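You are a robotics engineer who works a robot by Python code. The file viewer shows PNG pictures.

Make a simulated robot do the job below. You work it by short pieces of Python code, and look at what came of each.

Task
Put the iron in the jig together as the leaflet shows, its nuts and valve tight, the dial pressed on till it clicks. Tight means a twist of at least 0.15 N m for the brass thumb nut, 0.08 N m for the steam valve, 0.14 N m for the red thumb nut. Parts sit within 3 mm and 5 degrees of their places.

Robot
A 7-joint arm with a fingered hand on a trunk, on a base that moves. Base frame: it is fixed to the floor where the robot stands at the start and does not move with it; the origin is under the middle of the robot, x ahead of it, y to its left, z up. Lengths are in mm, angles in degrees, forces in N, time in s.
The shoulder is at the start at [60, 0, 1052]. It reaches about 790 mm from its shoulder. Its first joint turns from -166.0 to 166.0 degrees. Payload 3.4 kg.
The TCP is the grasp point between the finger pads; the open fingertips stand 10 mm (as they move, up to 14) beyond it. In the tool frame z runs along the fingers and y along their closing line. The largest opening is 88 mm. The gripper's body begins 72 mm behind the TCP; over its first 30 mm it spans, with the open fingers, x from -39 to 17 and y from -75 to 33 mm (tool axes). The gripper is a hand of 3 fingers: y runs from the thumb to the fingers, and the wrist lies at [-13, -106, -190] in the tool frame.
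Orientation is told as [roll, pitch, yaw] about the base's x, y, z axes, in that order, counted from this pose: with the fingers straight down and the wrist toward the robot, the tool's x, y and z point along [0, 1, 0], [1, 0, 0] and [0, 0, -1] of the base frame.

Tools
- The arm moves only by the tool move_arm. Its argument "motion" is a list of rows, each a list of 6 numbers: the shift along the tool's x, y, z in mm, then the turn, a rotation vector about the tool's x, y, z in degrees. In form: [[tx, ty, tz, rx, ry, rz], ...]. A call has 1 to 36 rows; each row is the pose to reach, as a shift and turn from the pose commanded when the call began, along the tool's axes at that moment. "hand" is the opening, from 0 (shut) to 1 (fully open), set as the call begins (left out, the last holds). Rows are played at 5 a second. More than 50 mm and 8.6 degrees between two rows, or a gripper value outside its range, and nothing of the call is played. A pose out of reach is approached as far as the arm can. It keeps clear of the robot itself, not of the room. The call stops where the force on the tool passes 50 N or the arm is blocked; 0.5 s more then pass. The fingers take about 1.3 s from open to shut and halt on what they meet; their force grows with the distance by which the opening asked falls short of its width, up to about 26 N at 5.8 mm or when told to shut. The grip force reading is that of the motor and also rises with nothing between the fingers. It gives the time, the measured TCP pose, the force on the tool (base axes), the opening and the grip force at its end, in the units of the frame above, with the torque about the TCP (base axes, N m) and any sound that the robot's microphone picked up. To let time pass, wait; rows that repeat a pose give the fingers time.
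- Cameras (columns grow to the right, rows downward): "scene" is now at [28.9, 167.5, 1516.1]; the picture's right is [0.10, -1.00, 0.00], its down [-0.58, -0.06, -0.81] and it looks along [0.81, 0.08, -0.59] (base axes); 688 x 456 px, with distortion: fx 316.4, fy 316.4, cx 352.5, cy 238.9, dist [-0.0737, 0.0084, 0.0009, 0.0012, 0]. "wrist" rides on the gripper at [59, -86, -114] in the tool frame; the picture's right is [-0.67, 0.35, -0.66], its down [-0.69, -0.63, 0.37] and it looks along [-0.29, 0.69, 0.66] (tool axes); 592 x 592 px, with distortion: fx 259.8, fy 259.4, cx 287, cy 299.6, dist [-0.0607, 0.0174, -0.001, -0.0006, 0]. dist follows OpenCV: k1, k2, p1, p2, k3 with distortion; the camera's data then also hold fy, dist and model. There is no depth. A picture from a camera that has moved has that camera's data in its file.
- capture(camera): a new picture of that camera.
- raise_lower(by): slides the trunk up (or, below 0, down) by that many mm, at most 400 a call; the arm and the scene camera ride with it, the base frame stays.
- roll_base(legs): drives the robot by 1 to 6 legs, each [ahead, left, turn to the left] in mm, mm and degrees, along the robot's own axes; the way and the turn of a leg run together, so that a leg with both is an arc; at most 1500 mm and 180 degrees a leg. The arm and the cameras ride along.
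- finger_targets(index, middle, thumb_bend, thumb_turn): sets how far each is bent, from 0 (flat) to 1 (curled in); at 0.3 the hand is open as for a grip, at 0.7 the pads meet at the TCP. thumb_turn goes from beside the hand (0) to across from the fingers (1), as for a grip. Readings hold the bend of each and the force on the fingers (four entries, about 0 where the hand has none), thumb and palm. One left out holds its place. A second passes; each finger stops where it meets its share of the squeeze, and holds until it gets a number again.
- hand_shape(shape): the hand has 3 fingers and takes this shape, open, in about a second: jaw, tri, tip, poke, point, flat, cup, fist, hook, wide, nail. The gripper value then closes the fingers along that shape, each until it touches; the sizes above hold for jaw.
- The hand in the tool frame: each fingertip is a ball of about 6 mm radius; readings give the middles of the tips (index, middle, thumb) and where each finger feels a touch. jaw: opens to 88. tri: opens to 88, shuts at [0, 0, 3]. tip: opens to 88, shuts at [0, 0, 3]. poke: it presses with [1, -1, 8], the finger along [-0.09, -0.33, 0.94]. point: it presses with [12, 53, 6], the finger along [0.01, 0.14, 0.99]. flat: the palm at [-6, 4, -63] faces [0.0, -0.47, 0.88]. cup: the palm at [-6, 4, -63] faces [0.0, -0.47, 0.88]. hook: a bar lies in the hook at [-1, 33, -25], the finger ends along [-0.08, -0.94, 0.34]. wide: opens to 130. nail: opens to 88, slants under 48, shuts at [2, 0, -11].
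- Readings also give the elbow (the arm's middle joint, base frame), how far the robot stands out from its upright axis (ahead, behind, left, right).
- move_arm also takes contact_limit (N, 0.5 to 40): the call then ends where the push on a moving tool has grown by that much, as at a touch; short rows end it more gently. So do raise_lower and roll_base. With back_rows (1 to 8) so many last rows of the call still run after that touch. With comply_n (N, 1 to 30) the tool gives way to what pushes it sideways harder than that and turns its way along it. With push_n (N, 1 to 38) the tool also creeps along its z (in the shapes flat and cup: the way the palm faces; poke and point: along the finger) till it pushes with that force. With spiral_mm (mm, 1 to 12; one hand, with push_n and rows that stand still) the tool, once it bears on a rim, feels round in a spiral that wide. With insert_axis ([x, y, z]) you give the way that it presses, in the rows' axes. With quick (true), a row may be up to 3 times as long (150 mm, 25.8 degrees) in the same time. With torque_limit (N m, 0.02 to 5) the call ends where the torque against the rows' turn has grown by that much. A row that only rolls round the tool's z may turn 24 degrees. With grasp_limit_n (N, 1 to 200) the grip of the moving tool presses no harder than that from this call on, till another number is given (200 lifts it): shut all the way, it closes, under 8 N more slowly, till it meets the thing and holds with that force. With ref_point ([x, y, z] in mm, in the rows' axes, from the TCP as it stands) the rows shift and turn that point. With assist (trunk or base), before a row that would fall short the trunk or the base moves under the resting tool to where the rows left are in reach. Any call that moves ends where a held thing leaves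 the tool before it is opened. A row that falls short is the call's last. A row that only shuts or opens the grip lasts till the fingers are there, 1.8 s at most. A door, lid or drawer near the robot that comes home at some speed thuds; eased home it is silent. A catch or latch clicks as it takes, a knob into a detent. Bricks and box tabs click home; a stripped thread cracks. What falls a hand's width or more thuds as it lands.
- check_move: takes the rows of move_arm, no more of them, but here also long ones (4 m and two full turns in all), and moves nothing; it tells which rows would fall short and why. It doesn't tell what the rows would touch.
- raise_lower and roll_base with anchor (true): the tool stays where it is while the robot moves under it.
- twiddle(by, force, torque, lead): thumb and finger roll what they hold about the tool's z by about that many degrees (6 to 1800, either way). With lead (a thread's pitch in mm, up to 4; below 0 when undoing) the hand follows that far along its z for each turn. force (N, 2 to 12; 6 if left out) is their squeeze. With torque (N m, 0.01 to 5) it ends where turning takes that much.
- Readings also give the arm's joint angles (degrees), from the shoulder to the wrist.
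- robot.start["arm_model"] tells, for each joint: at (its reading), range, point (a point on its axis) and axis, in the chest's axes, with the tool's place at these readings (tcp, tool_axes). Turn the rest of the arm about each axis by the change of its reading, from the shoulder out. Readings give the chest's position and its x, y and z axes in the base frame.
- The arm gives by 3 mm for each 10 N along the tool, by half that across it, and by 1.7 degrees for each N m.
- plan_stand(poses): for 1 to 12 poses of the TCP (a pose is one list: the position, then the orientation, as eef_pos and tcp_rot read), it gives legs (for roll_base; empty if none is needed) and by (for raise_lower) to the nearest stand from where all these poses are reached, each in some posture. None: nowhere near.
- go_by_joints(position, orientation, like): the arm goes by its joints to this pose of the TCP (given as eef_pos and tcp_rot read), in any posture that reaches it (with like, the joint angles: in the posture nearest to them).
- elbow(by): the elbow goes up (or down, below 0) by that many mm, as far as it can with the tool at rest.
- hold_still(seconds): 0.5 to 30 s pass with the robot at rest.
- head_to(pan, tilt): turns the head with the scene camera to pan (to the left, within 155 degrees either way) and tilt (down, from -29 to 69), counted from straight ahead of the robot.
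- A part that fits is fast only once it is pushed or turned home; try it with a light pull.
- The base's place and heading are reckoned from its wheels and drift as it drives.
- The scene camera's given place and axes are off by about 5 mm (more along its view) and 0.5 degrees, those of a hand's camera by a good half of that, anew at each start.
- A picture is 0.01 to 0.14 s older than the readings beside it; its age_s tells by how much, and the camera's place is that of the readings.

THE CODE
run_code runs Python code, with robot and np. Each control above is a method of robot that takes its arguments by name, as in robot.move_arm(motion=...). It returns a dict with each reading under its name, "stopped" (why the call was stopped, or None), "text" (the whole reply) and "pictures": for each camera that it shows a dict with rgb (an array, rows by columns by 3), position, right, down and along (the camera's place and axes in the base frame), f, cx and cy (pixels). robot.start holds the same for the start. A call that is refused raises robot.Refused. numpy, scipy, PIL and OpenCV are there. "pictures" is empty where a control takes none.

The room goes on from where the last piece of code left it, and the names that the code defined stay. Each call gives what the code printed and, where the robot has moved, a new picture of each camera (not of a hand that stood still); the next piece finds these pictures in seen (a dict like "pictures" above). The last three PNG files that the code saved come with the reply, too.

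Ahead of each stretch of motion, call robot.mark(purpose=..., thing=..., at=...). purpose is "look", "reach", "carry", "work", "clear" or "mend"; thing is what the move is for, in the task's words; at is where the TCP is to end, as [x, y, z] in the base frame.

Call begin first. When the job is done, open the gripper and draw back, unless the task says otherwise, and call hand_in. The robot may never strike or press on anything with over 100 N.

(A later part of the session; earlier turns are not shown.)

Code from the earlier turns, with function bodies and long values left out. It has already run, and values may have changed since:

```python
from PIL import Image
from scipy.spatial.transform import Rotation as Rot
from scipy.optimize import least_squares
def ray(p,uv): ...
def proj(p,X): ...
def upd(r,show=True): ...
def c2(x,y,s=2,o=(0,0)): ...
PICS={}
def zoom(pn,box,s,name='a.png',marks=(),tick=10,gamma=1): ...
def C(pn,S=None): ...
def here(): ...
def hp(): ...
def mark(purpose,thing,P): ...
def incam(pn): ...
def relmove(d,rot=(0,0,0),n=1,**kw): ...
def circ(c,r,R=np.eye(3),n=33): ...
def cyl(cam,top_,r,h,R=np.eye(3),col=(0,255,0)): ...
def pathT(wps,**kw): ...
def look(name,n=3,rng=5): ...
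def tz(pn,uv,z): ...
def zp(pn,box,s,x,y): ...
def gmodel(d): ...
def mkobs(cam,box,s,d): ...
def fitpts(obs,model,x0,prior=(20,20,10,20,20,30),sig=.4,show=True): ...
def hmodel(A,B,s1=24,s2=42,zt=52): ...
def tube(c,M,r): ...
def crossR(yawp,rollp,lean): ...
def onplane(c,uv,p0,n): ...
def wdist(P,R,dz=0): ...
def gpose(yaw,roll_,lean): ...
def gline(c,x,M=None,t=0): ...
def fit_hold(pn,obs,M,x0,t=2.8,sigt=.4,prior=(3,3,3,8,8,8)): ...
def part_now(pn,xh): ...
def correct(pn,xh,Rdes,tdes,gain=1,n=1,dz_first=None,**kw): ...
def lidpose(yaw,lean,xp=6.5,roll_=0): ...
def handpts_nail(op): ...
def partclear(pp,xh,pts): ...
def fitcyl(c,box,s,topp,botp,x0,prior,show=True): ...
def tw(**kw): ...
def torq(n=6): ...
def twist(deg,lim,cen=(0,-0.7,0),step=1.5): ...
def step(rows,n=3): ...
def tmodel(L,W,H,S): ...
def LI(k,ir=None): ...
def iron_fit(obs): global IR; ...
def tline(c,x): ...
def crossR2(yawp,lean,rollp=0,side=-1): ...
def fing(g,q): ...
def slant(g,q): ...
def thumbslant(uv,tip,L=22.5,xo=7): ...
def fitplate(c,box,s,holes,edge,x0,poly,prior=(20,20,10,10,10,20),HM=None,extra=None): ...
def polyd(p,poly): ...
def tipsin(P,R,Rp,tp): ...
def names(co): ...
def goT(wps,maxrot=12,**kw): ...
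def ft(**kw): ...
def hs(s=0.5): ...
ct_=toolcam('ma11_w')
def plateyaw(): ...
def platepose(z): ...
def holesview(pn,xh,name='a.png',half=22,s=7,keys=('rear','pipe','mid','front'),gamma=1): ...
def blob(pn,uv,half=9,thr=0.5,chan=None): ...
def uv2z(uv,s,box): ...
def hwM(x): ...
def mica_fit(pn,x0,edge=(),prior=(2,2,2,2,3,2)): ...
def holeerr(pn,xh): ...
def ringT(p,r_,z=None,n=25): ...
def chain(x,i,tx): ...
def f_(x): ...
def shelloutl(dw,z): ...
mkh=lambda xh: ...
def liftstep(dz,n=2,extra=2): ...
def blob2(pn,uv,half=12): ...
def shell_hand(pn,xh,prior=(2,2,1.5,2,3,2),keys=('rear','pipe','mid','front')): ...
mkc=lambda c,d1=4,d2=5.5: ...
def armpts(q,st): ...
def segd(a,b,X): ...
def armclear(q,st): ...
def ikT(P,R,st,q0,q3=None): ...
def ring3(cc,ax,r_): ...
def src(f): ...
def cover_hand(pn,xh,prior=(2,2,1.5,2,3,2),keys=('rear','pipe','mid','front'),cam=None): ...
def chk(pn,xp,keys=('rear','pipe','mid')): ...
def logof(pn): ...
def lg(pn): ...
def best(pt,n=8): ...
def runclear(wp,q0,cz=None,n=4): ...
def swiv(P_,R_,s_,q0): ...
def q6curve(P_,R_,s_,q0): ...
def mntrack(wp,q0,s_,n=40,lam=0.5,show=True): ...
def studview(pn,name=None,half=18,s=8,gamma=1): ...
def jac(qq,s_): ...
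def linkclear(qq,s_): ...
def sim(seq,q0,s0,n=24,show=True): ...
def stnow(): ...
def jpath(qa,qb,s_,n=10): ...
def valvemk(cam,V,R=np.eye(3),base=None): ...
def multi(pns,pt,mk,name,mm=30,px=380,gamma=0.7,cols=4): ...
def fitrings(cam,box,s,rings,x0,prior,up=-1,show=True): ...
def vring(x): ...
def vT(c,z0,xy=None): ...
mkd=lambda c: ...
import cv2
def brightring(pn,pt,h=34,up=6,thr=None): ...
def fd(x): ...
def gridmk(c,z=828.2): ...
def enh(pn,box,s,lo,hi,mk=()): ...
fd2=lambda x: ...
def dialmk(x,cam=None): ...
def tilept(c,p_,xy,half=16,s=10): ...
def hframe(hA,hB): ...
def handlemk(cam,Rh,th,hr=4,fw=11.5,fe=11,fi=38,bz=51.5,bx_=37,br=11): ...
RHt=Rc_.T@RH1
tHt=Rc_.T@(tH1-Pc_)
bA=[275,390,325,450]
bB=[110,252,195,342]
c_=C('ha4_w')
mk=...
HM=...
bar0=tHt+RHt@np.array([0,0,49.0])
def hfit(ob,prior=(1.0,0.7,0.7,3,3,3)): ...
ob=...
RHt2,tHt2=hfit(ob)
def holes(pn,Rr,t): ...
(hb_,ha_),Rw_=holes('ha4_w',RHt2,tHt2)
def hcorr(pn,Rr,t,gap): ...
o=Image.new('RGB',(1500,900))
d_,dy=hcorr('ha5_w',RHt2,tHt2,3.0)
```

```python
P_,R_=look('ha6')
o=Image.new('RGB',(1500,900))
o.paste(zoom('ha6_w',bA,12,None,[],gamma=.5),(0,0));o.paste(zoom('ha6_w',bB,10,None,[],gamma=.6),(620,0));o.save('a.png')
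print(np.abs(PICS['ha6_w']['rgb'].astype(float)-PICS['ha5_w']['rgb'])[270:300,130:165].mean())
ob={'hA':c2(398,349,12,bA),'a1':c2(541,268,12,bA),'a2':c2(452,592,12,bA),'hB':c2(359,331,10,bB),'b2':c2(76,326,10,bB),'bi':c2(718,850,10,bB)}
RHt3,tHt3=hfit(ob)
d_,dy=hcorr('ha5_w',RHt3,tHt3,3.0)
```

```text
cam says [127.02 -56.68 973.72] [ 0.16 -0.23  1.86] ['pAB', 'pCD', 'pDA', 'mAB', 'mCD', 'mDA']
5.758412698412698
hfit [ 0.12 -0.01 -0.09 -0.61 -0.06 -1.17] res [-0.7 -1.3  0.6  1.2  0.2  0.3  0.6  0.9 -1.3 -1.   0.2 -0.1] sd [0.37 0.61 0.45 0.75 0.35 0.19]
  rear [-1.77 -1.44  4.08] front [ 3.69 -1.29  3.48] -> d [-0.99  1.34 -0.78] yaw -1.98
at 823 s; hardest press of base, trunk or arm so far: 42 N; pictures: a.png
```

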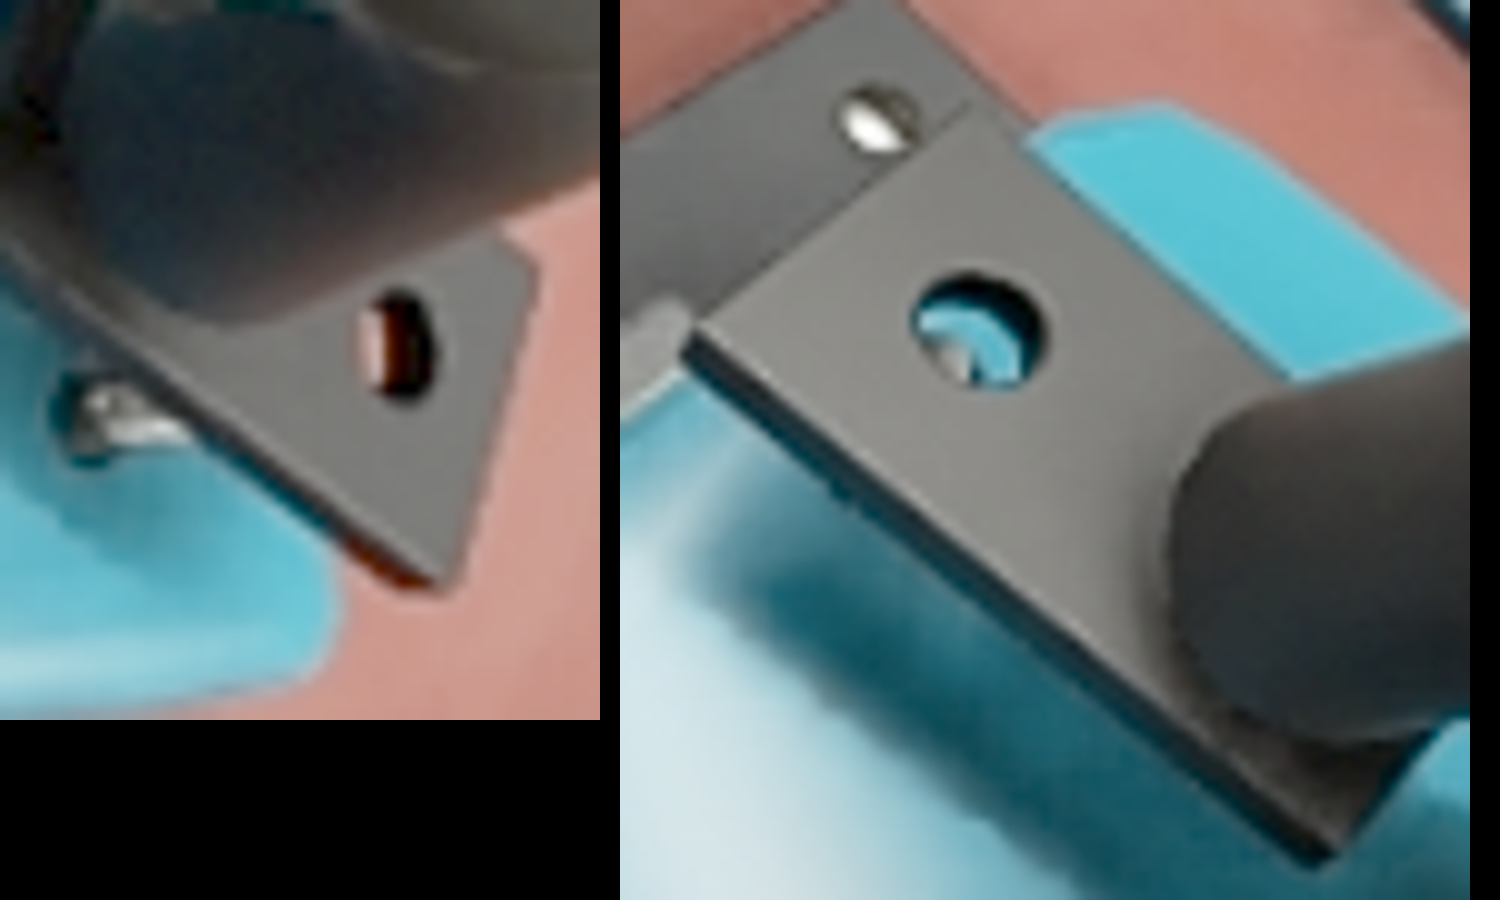

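```python
def hauto(pn,Rr,t,rng=5):
    """template-match the two feet against ha6 and refit"""
    out={}
    ref=cv2.resize(PICS['ha6_w']['rgb'],None,fx=4,fy=4,interpolation=cv2.INTER_CUBIC).astype('f4').min(2)
    return out
r=relmove([-0.8,1.1,-2.0],(0,0,-1.7),n=4,extra=1);print(r['fingertips'],r['finger forces'])
P_,R_=look('ha7')
def hshow(pn,Rr=None,t=None,name='a.png'):
    c=C(pn);mk=[(proj(c,circ(LI(k),2.4)),(255,0,0),'l') for k in ('rs:stud','fs:stud')]
    if Rr is not None: mk+=[(m_[0],(0,255,0),'l') for m_ in handlemk(ct_,Rr,t,fw=11.6,fe=11.2,hr=3.75)[:4]]
    o=Image.new('RGB',(1500,900))
    o.paste(zoom(pn,bA,12,None,mk,gamma=.5),(0,0));o.paste(zoom(pn,bB,10,None,mk,gamma=.6),(620,0));o.save(name)
hshow('ha7_w',RHt3,tHt3);d_,dy=hcorr('ha7_w',RHt3,tHt3,1.0)
```

```text
t 823.7 pos [524.6, 199.1, 972.1] rot [0.2, -0.3, 12.8] F [0.8, -0.1, -1.6] T [0.02, 0.02, 0.0] open 14.2 gf 14.3 stop None
    {'touch': [[6.6, 8.3, 2.7], [-8.5, 9.0, 1.9], [-0.7, -12.5, 2.2]], "joints allow a turn about the tool's z of": [110.0, -140.0], 'hardest press of base, trunk or arm so far': '42 N', 'stops so far': 1}
  T: [126.  -55.2 972.1] yaw 0.6 roll 0.2 pitch -0.3 q [-50, -49, -16, 127, -35, 71, 39] chest z 872.3
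[[6.8, 12.0, 4.0], [-8.2, 12.9, 3.7], [-0.8, -16.9, 3.0]] [7.4, 6.0, 0.0, 0.1, 13.4, 0.1]
  cam says [126.61 -55.38 971.57] [ 0.15 -0.27  0.37] ['pAB', 'pCD', 'pDA', 'mAB', 'mDA']
  rear [-0.07 -0.07  1.93] front [ 1.29 -0.06  1.35] -> d [-0.62  0.06 -0.64] yaw -0.49
at 824 s; hardest press of base, trunk or arm so far: 42 N; pictures: scene, wrist, a.png
```

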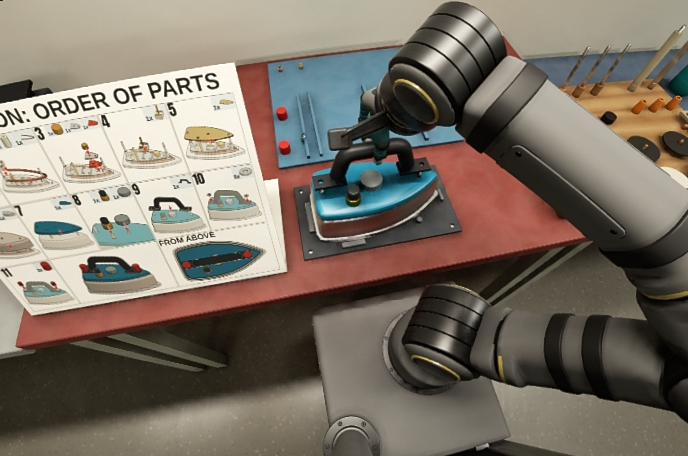

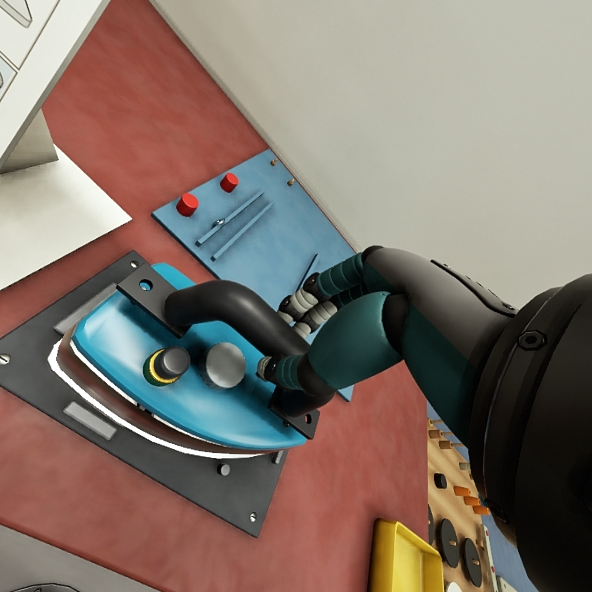

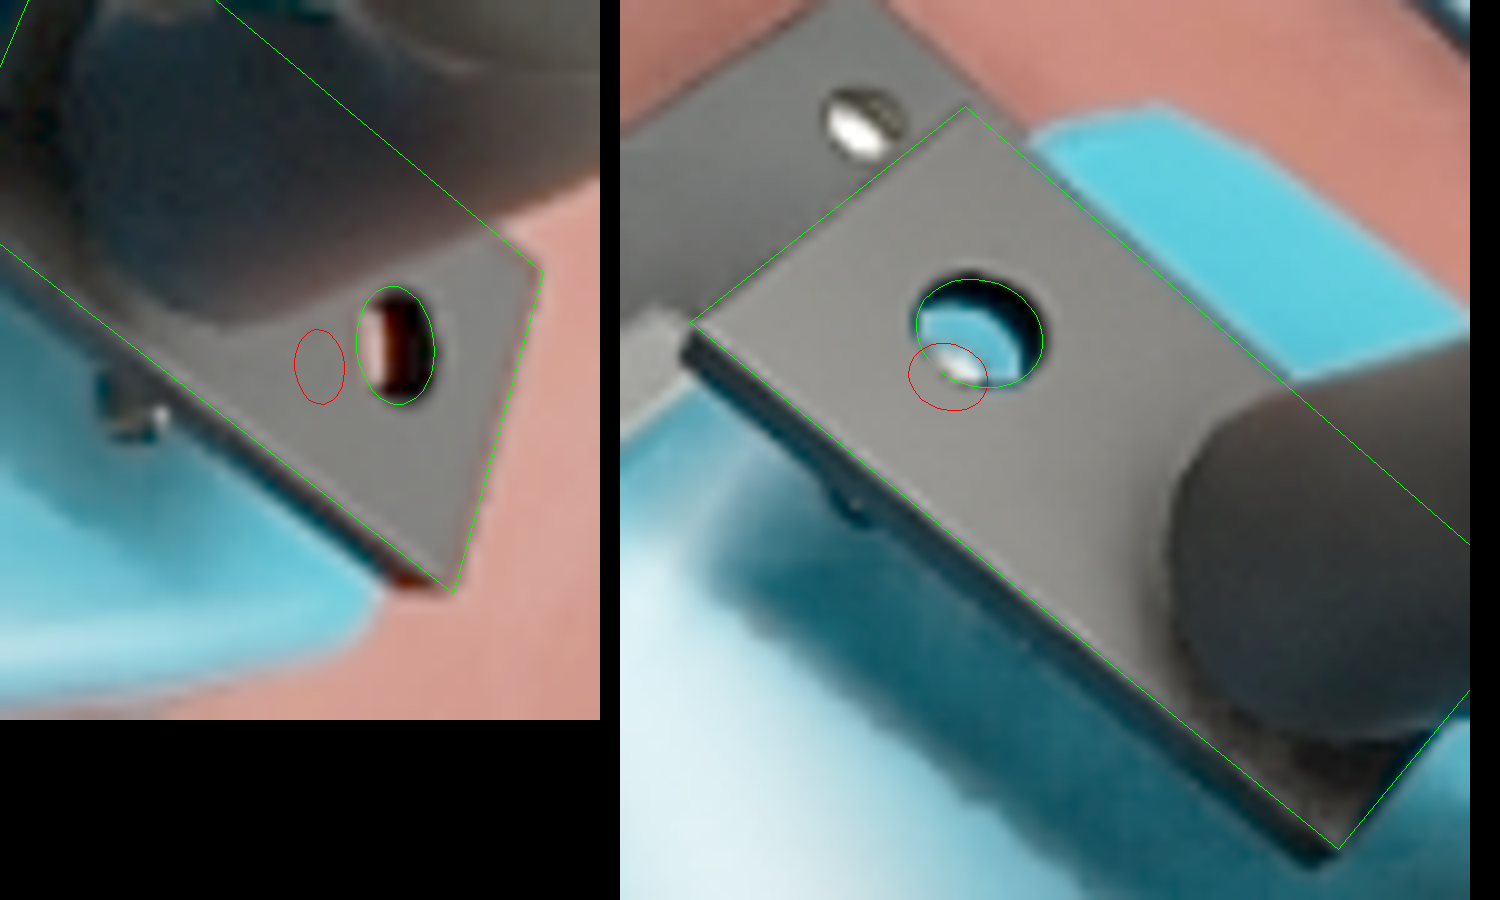

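```python
P,R=here();dl=R.T@np.array([-0.55,0,0.]);rl=R.T@np.array([0,0,-0.45])
rows=[list(map(float,np.r_[dl+[0,0,k],rl])) for k in (0,0.3,1.2,2.4,3.6,4.8,6)]
r=upd(robot.move_arm(motion=rows,contact_limit=2));hp();print(r['fingertips'],r['finger forces'])
P_,R_=look('ha8');hshow('ha8_w',RHt3,tHt3);d_,dy=hcorr('ha8_w',RHt3,tHt3,-5)
```

```text
t 825.7 pos [524.0, 199.0, 967.3] rot [0.2, -0.3, 12.1] F [-0.3, -0.3, -1.4] T [-0.03, 0.01, 0.05] open 14.8 gf 14.3 stop None
    {'touch': [[6.6, 9.1, 1.7], [-8.1, 9.2, 2.3], [0.1, -13.4, 0.9]], "joints allow a turn about the tool's z of": [110.0, -150.0], 'hardest press of base, trunk or arm so far': '42 N', 'stops so far': 1}
  T: [125.4 -55.2 967.3] yaw -0.1 roll 0.2 pitch -0.3 q [-51, -50, -16, 128, -36, 71, 41] chest z 872.8
[[6.8, 12.0, 4.0], [-8.2, 12.9, 3.7], [0.1, -15.8, 0.9]] [8.3, 5.7, 0.0, 0.0, 14.1, 0.0]
  cam says [126.77 -54.77 966.43] [ 0.16 -0.28 -0.19] ['pAB', 'pBC', 'pCD', 'pDA', 'mAB', 'mDA']
  rear [ 0.88  0.58 -3.19] front [ 0.7   0.55 -3.79] -> d [-0.79 -0.56 -1.51] yaw 0.06
at 826 s; hardest press of base, trunk or arm so far: 42 N; pictures: scene, wrist, a.png
```

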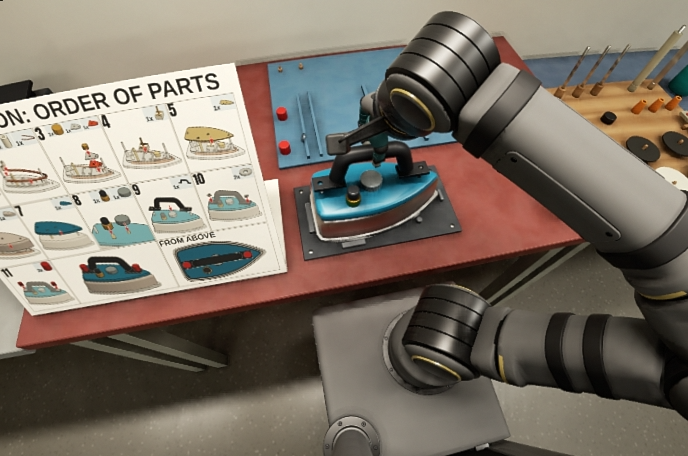

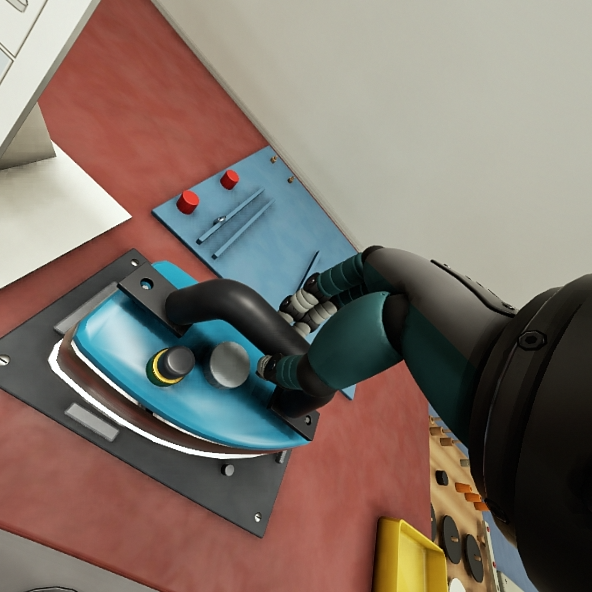

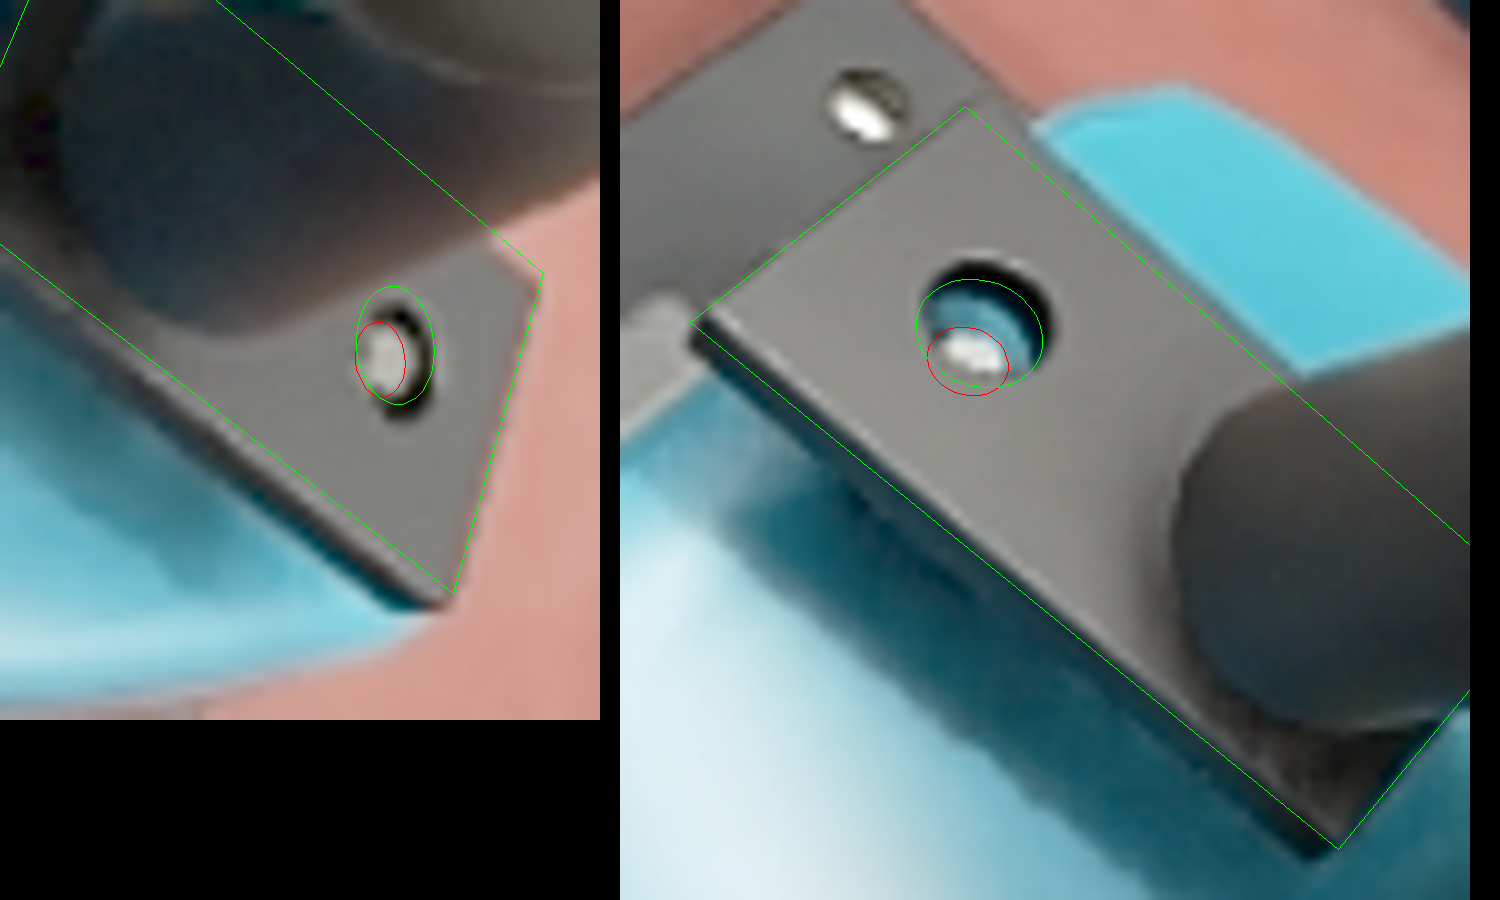

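```python
ob={'hA':c2(397,363,12,bA),'a1':c2(537,290,12,bA),'a2':c2(450,608,12,bA),'hB':c2(365,316,10,bB),'b1':c2(365,92,10,bB),'b2':c2(86,310,10,bB),'bi':c2(715,840,10,bB)}
RHt4,tHt4=hfit(ob);d_,dy=hcorr('ha8_w',RHt4,tHt4,-5)
Pc_,Rc_=incam('ha8_w');c=C('ha8_w')
mk=[]
for s,k in ((1,'rs:stud'),(-1,'fs:stud')):
    for z_ in (0,-5.5): mk.append((proj(ct_,circ(tHt4+RHt4@np.array([s*79,0,z_]),3.8,RHt4)),(0,255,0) if z_==0 else (255,255,0),'l'))
    mk.append((proj(c,circ(LI(k),2.2)),(255,0,0),'l'))
o=Image.new('RGB',(1500,750));o.paste(zoom('ha8_w',[293,405,323,435],25,None,mk,gamma=.6),(0,0));o.paste(zoom('ha8_w',[131,269,161,299],25,None,mk,gamma=.6),(750,0));o.save('a.png')
```

```text
hfit [ 0.62 -0.19 -0.42 -0.72 -0.27 -0.27] res [-1.1 -0.9  1.5  0.3 -0.2  0.8  1.8  1.  -1.6  0.6 -1.2 -1.7  1.  -0.6] sd [0.51 0.65 0.47 0.84 0.42 0.23]
  rear [ 2.04  0.87 -3.14] front [-0.61  0.84 -3.18] -> d [-0.7  -0.85 -1.84] yaw 0.96
at 826 s; hardest press of base, trunk or arm so far: 42 N; pictures: a.png
```

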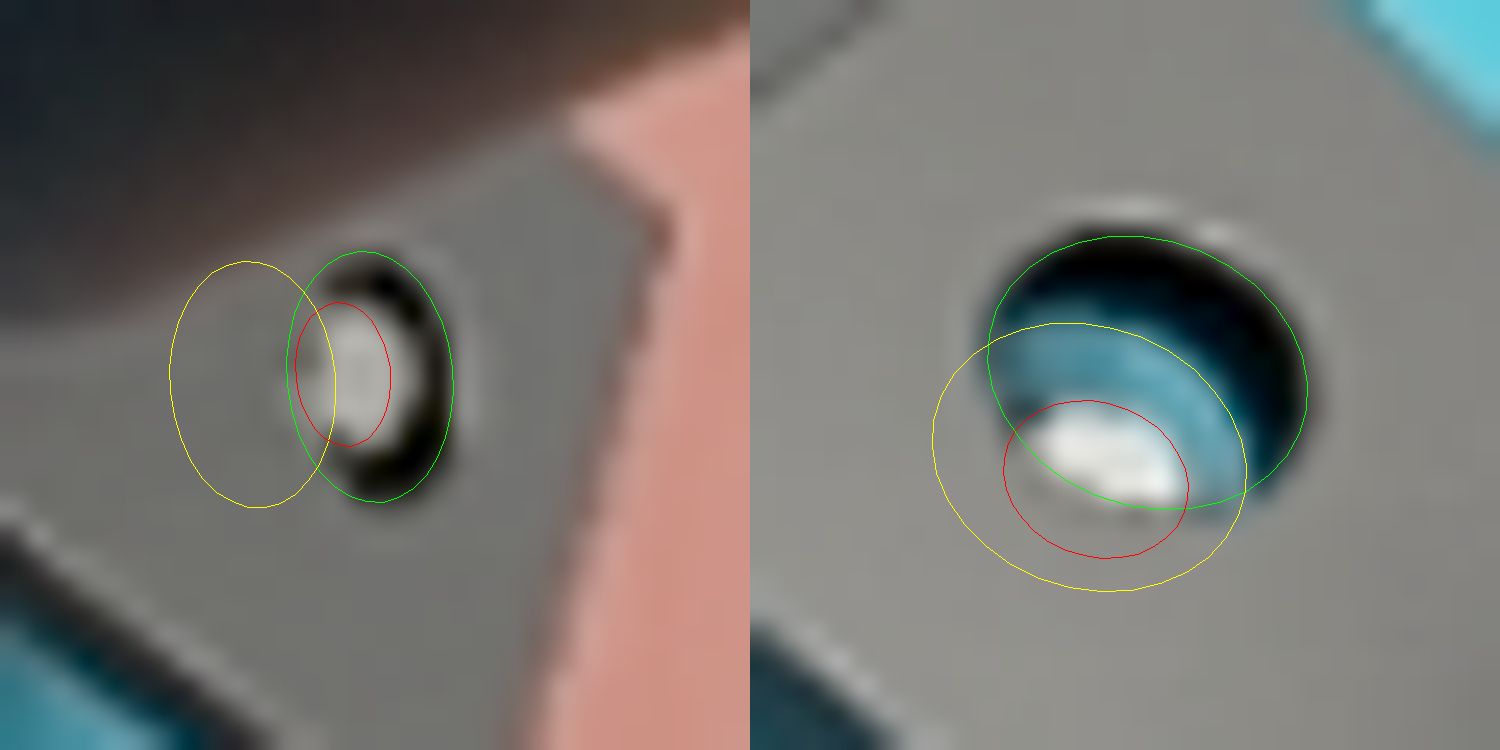

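```python
P,R=here();dl=R.T@np.array([-0.9,-0.5,0.]);rl=R.T@np.array([0,0,0.55])
rows=[list(map(float,np.r_[dl*f_+[0,0,k],rl*f_])) for f_,k in ((.5,0),(1,0.3),(1,1.2),(1,2.2),(1,3.2))]
r=upd(robot.move_arm(motion=rows,contact_limit=2.5));hp();print(r['fingertips'],r['finger forces'])
P_,R_=look('ha9');hshow('ha9_w',RHt4,tHt4);d_,dy=hcorr('ha9_w',RHt4,tHt4,-5)
```

```text
t 827.1 pos [521.9, 197.9, 962.8] rot [0.0, -0.2, 12.6] F [1.2, -0.1, 0.0] T [-0.01, -0.05, 0.0] open 14.8 gf 13.9 stop None
    {'touch': [[6.4, 9.5, 1.9], [-7.9, 10.1, 1.7], [0.1, -12.7, 0.8]], "joints allow a turn about the tool's z of": [10.0, -150.0], 'hardest press of base, trunk or arm so far': '42 N', 'stops so far': 1}
  T: [123.2 -55.8 962.8] yaw 0.4 roll 0.0 pitch -0.2 q [-51, -50, -16, 129, -36, 71, 41] chest z 872.8
[[6.8, 12.0, 4.0], [-8.2, 12.9, 3.7], [0.1, -15.8, 0.9]] [8.2, 5.9, 0.1, 0.0, 14.1, 0.0]
  cam says [125.02 -55.63 963.15] [ 0.07 -0.35  0.3 ] ['pAB', 'pCD', 'pDA', 'mAB', 'mDA']
  rear [-0.33 -0.08 -6.55] front [-1.63 -0.11 -6.33] -> d [0.99 0.1  1.44] yaw 0.47
at 827 s; hardest press of base, trunk or arm so far: 42 N; pictures: scene, wrist, a.png
```

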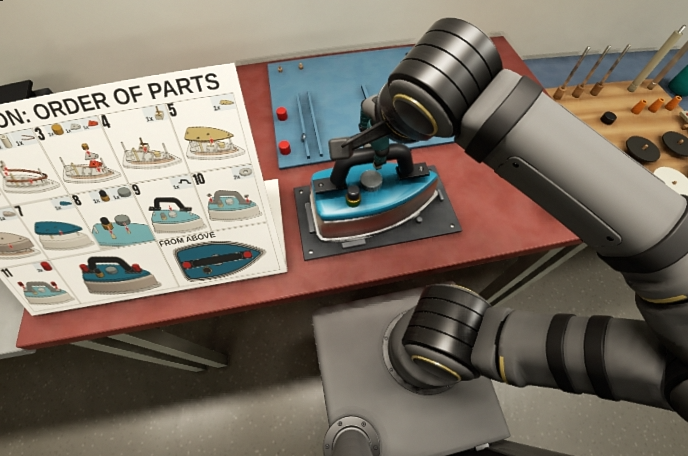

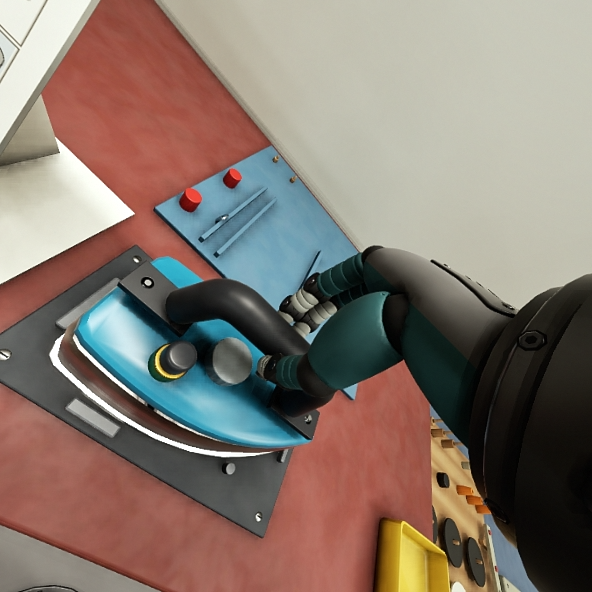

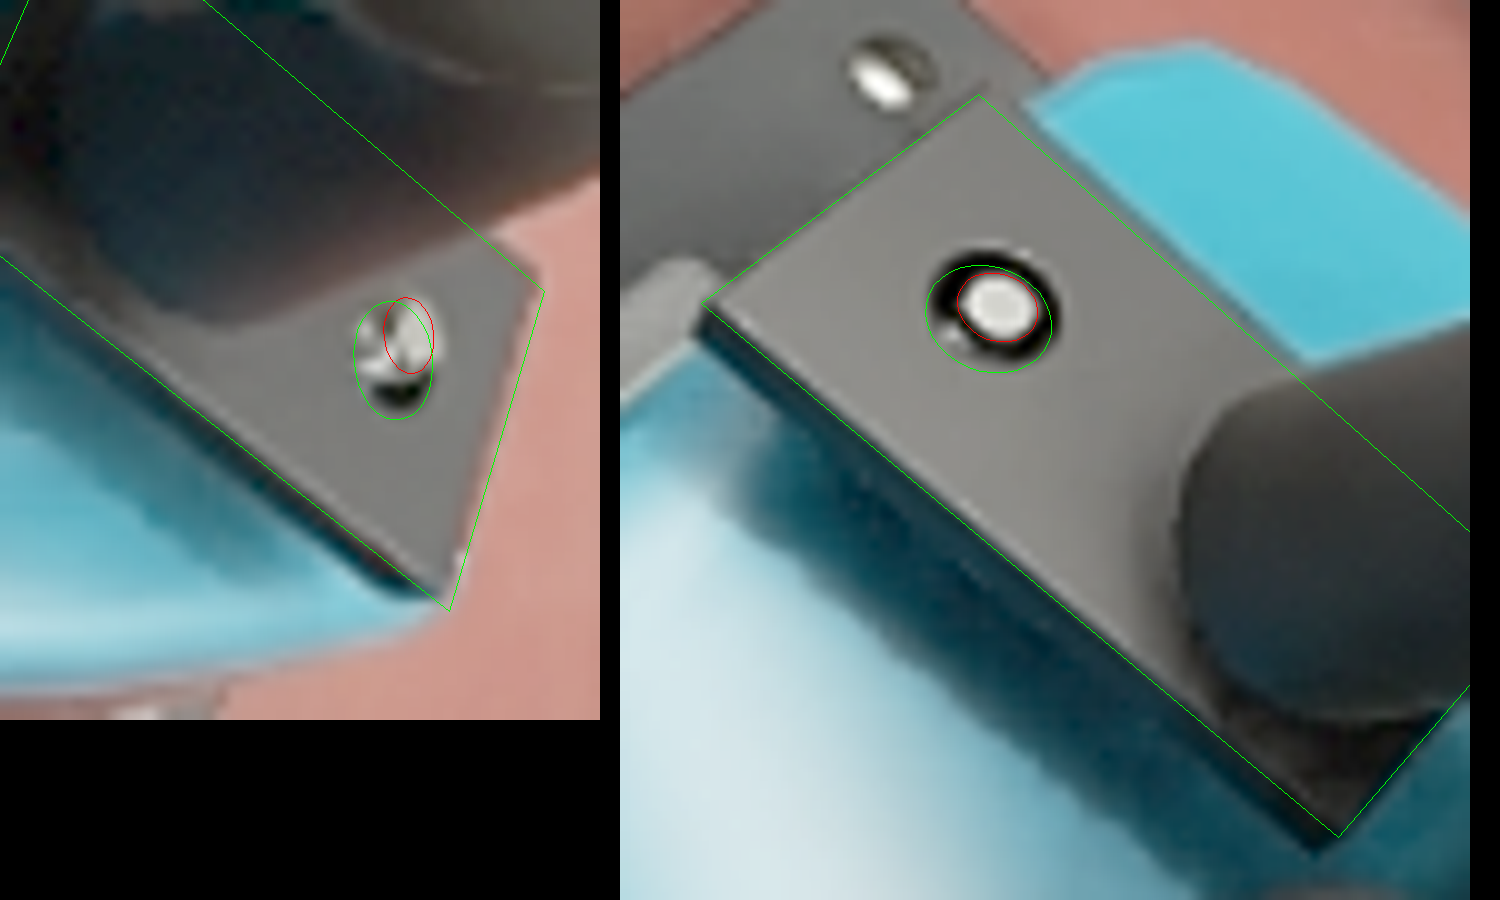

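```python
mark('carry','handle',(125.7,-55.6,949.6))
P,R=here();dl=R.T@np.array([0.5,0,0.])
rows=[list(map(float,np.r_[dl+[0,0,k],0,0,0])) for k in (2,5,8,11,13,14.5,16)]
r=upd(robot.move_arm(motion=rows,contact_limit=3));hp();print(r['fingertips'],r['finger forces'])
P_,R_=look('hb0');hshow('hb0_w',RHt4,tHt4);d_,dy=hcorr('hb0_w',RHt4,tHt4,-19.8)
```

```text
t 829.3 pos [523.8, 198.0, 948.7] rot [0.0, -0.2, 12.6] F [0.9, -0.7, 1.3] T [0.01, 0.03, -0.01] open 14.8 gf 14.2 stop stopped in row 7: the force on the tool changed by as much as was asked; the commanded pose now lies on the row's line, as far along as the tool got
    {'touch': [[6.8, 8.9, 2.5], [-8.1, 9.3, 2.3], [-0.4, -11.7, 1.3]], "joints allow a turn about the tool's z of": [10.0, -150.0], 'hardest press of base, trunk or arm so far': '42 N', 'stops so far': 1, 'stopped in row 7': "the force on the tool changed by as much as was asked; the commanded pose now lies on the row's line, as far along as the tool got"}
  T: [125.  -56.1 948.7] yaw 0.4 roll 0.0 pitch -0.2 q [-50, -51, -16, 132, -36, 68, 42] chest z 872.8
[[6.8, 12.0, 4.0], [-8.2, 12.9, 3.7], [0.1, -15.8, 0.9]] [8.1, 5.5, 0.1, 0.1, 13.9, 0.1]
  cam says [125.98 -54.98 948.61] [ 0.08 -0.33  0.28] ['pAB', 'pCD', 'pDA', 'mAB', 'mCD', 'mDA']
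  rear [  0.65   0.59 -21.07] front [ -0.71   0.55 -20.9 ] -> d [ 0.04 -0.56  1.19] yaw 0.49
at 829 s; hardest press of base, trunk or arm so far: 42 N; pictures: scene, wrist, a.png
```

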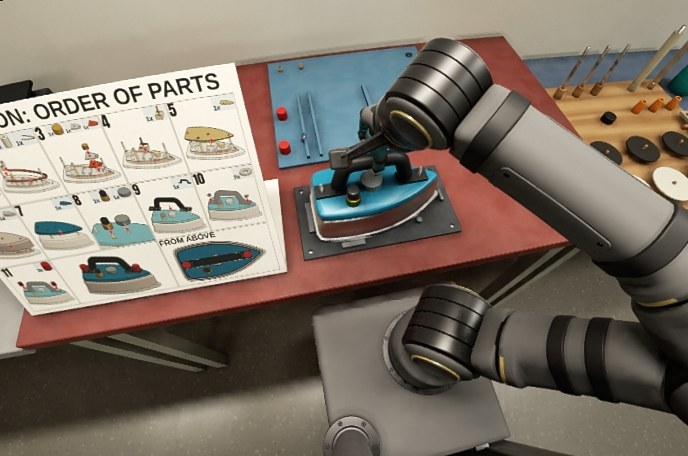

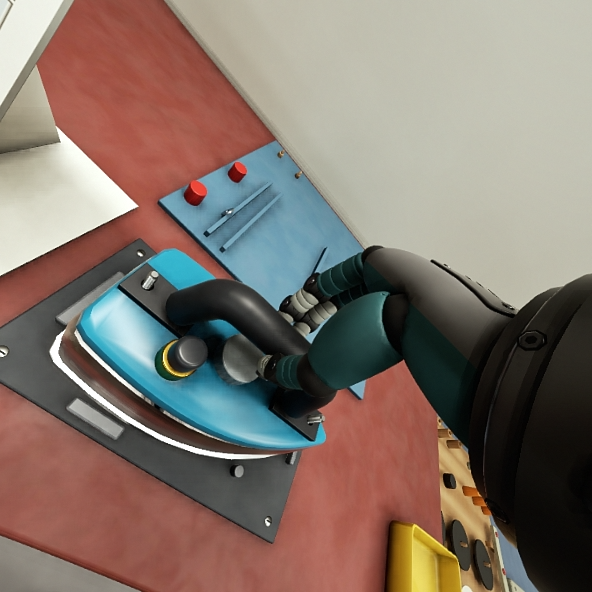

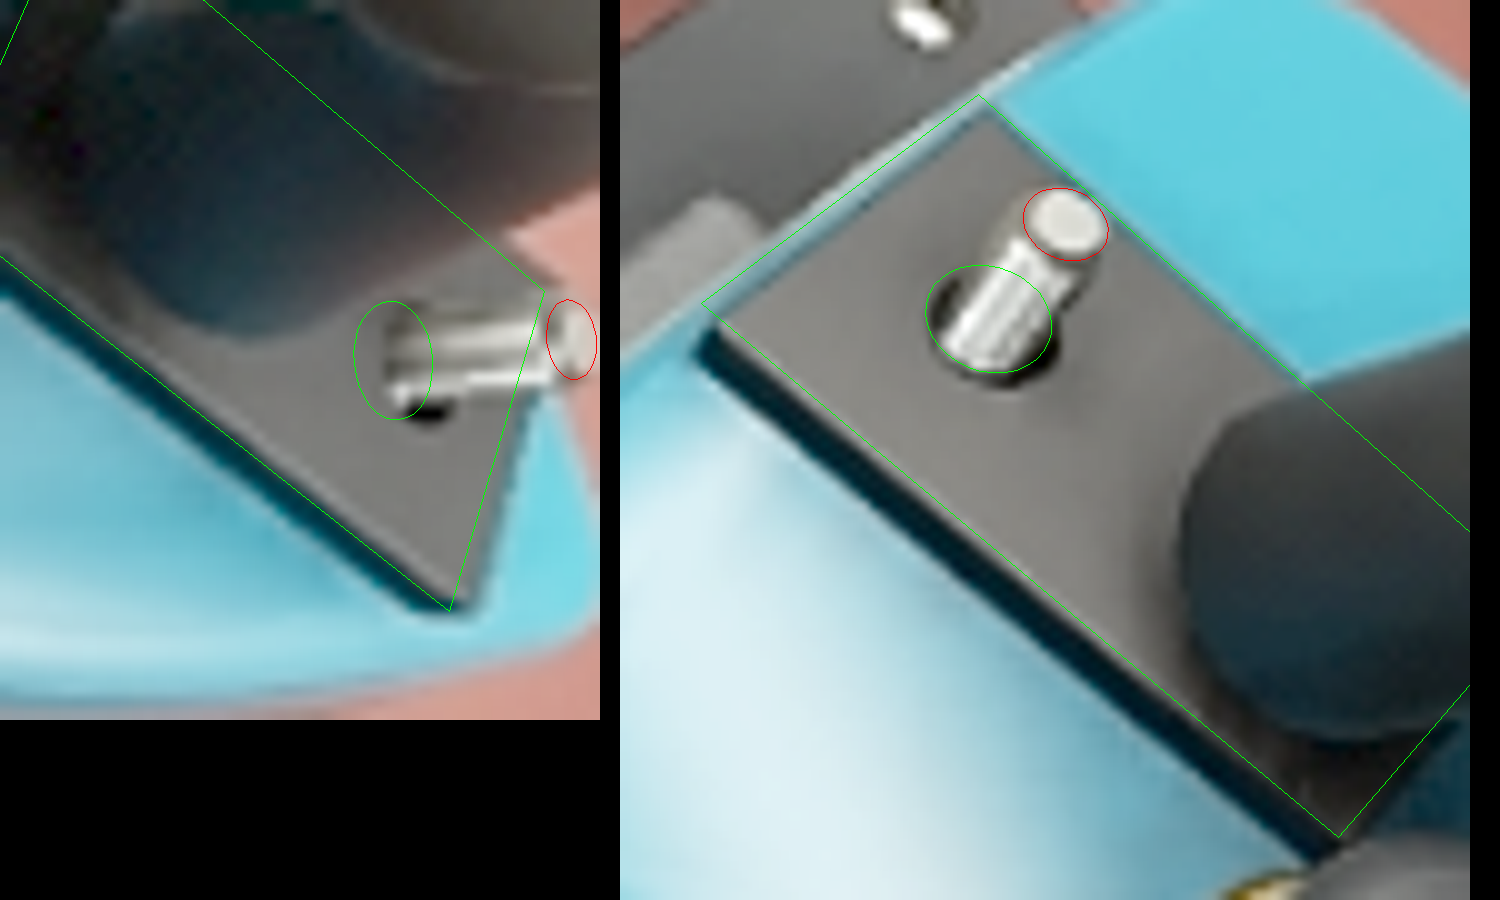

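```python
W1=np.array([322,45,836.])
info=multi(['ha0_w','ha2_w','ha3_w','va0_w','g0_w','cw30_w'],W1,lambda c:[],'a.png',mm=17,px=560,gamma=.8,cols=3)
for pn,_,_ in info: print(pn,np.round(C(pn)['position']))
W2=np.array([549.3,-254.3,830.5])
info2=multi(['da0_w','m3_w','ma1_w'],W2,lambda c:[],'b.png',mm=15,px=560,gamma=.8,cols=3)
```

```text
[('ha0_w', [166, 463, 212, 509], 12), ('ha2_w', [178, 469, 232, 523], 10), ('ha3_w', [169, 468, 221, 520], 10), ('va0_w', [84, 304, 120, 340], 15), ('g0_w', [115, 326, 159, 370], 12), ('cw30_w', [328, 694, 376, 742], 11)]
ha0_w [ 406.   79. 1031.]
ha2_w [403.  75. 997.]
ha3_w [ 404.   75. 1010.]
va0_w [ 239.   15. 1093.]
g0_w [ 269.   -2. 1047.]
cw30_w [382. 217. 936.]
[('da0_w', [245, 287, 285, 327], 14), ('m3_w', [209, 220, 239, 250], 18), ('ma1_w', [267, 186, 301, 220], 16)]
at 829 s; hardest press of base, trunk or arm so far: 42 N; pictures: a.png, b.png
```

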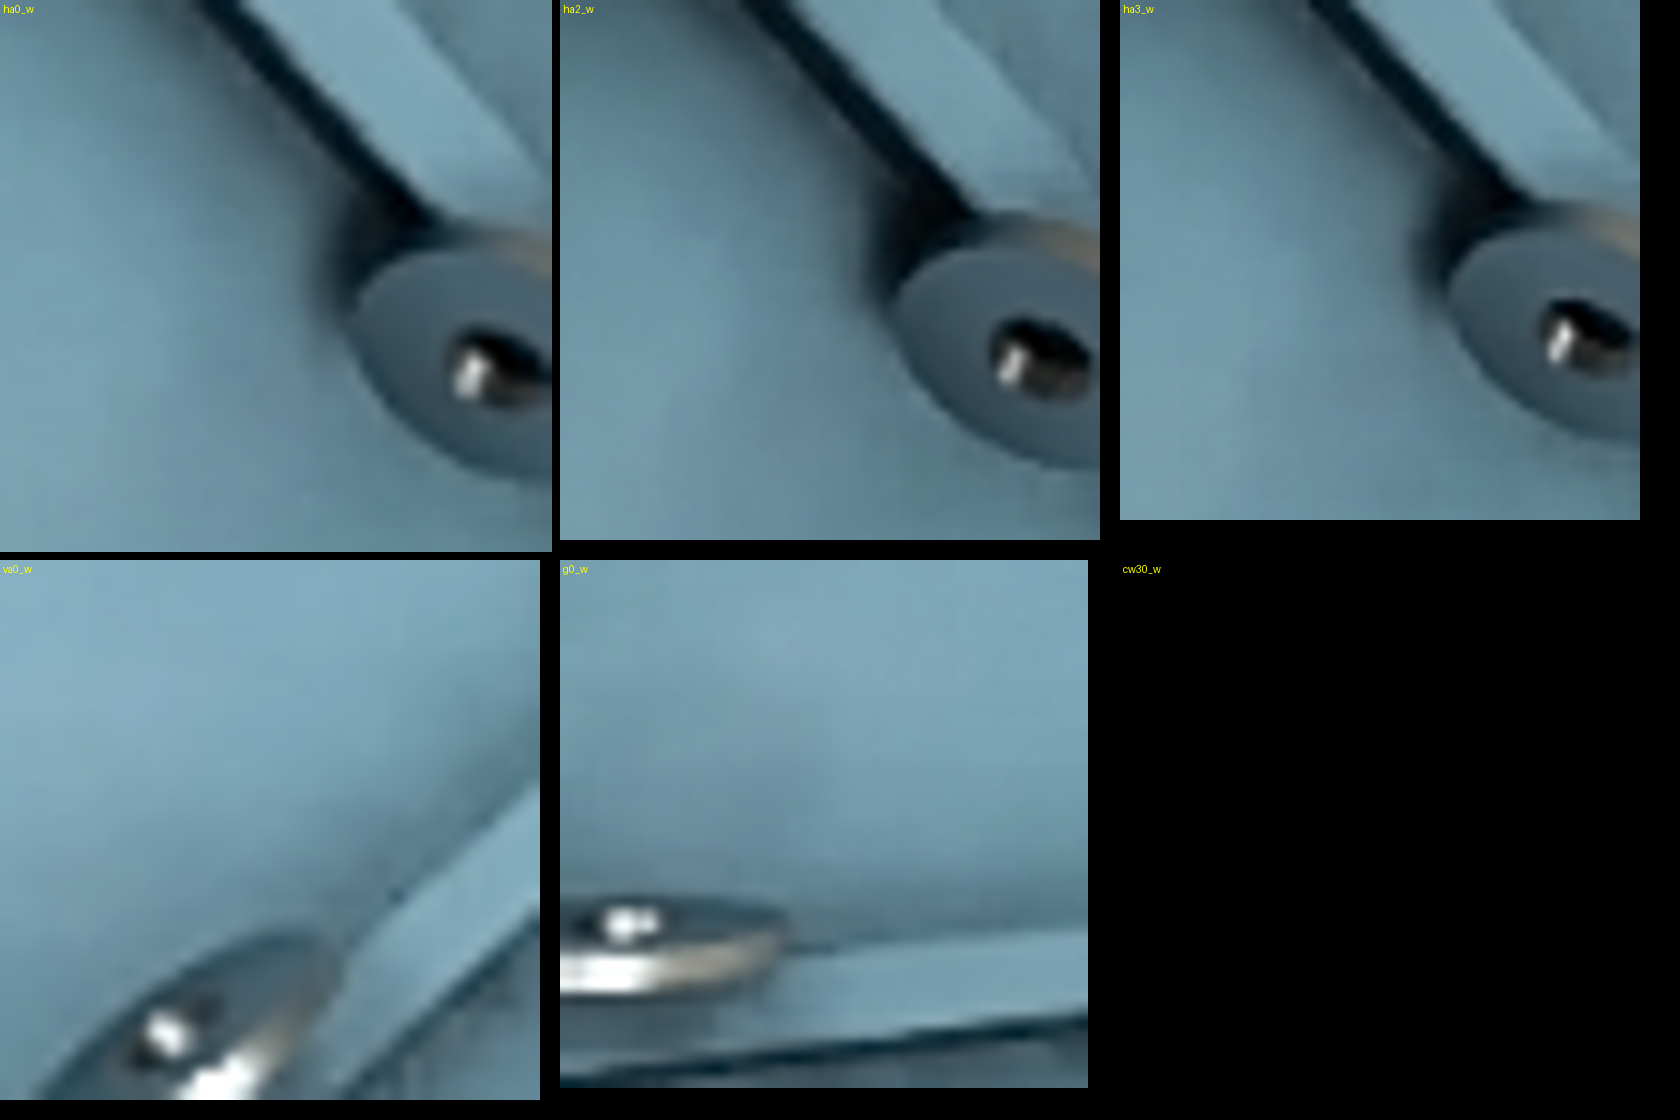

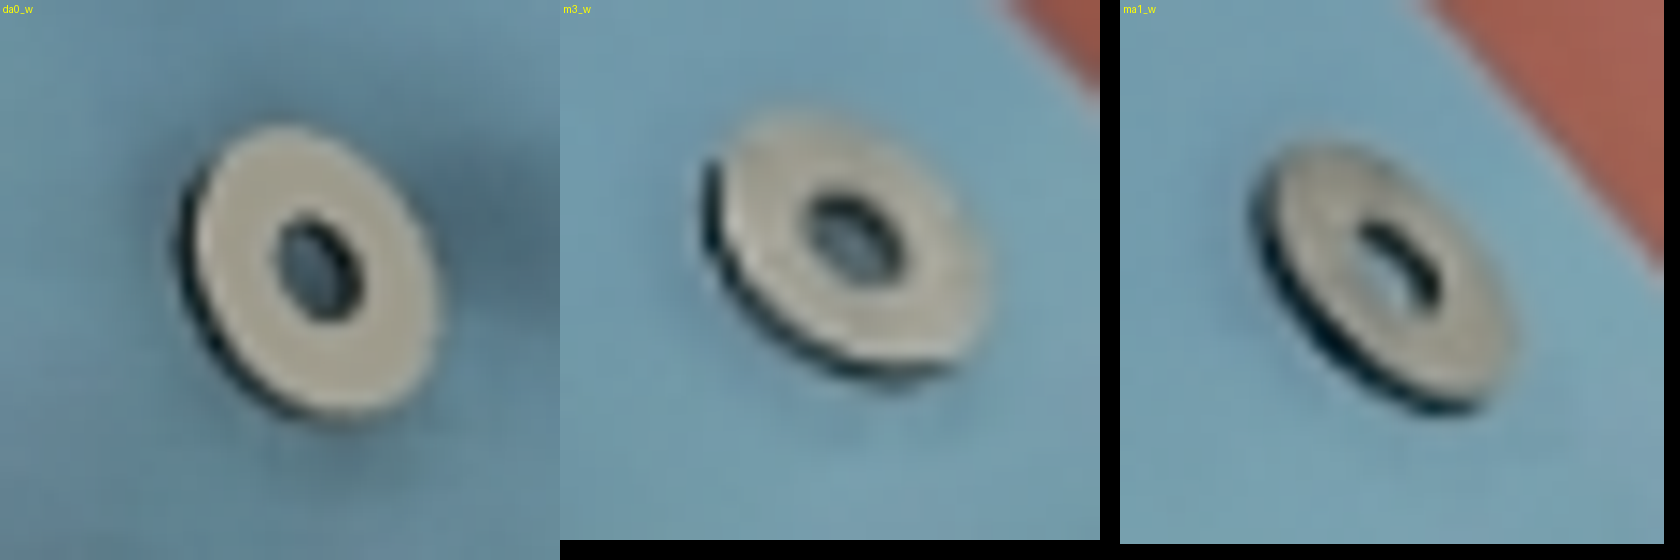

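```python
def triang(obs):
    A=np.zeros((3,3));b=np.zeros(3)
    for pn,uv in obs:
        o,d=ray(C(pn),uv);d=d/np.linalg.norm(d);M=np.eye(3)-np.outer(d,d);A+=M;b+=M@o
    return np.linalg.solve(A,b)
W1=triang([('ha0_w',c2(497,368,12,[166,463])),('ha2_w',c2(480,358,10,[178,469])),('g0_w',c2(65,363,12,[115,326])),('va0_w',c2(175,473,15,[84,304]))]);print(W1)
info=multi(['ha0_w','ha2_w','ha3_w','va0_w','g0_w','el4_w'],W1,lambda c:[],'a.png',mm=15,px=560,gamma=.8,cols=3)
```

```text
[309.94  40.78 837.62]
[('ha0_w', [186, 473, 226, 513], 14), ('ha2_w', [202, 481, 248, 527], 12), ('ha3_w', [192, 479, 236, 523], 12), ('va0_w', [79, 319, 111, 351], 17), ('g0_w', [99, 335, 139, 375], 14), ('el4_w', [-28, 67, 10, 105], 14)]
at 829 s; hardest press of base, trunk or arm so far: 42 N; pictures: a.png
```

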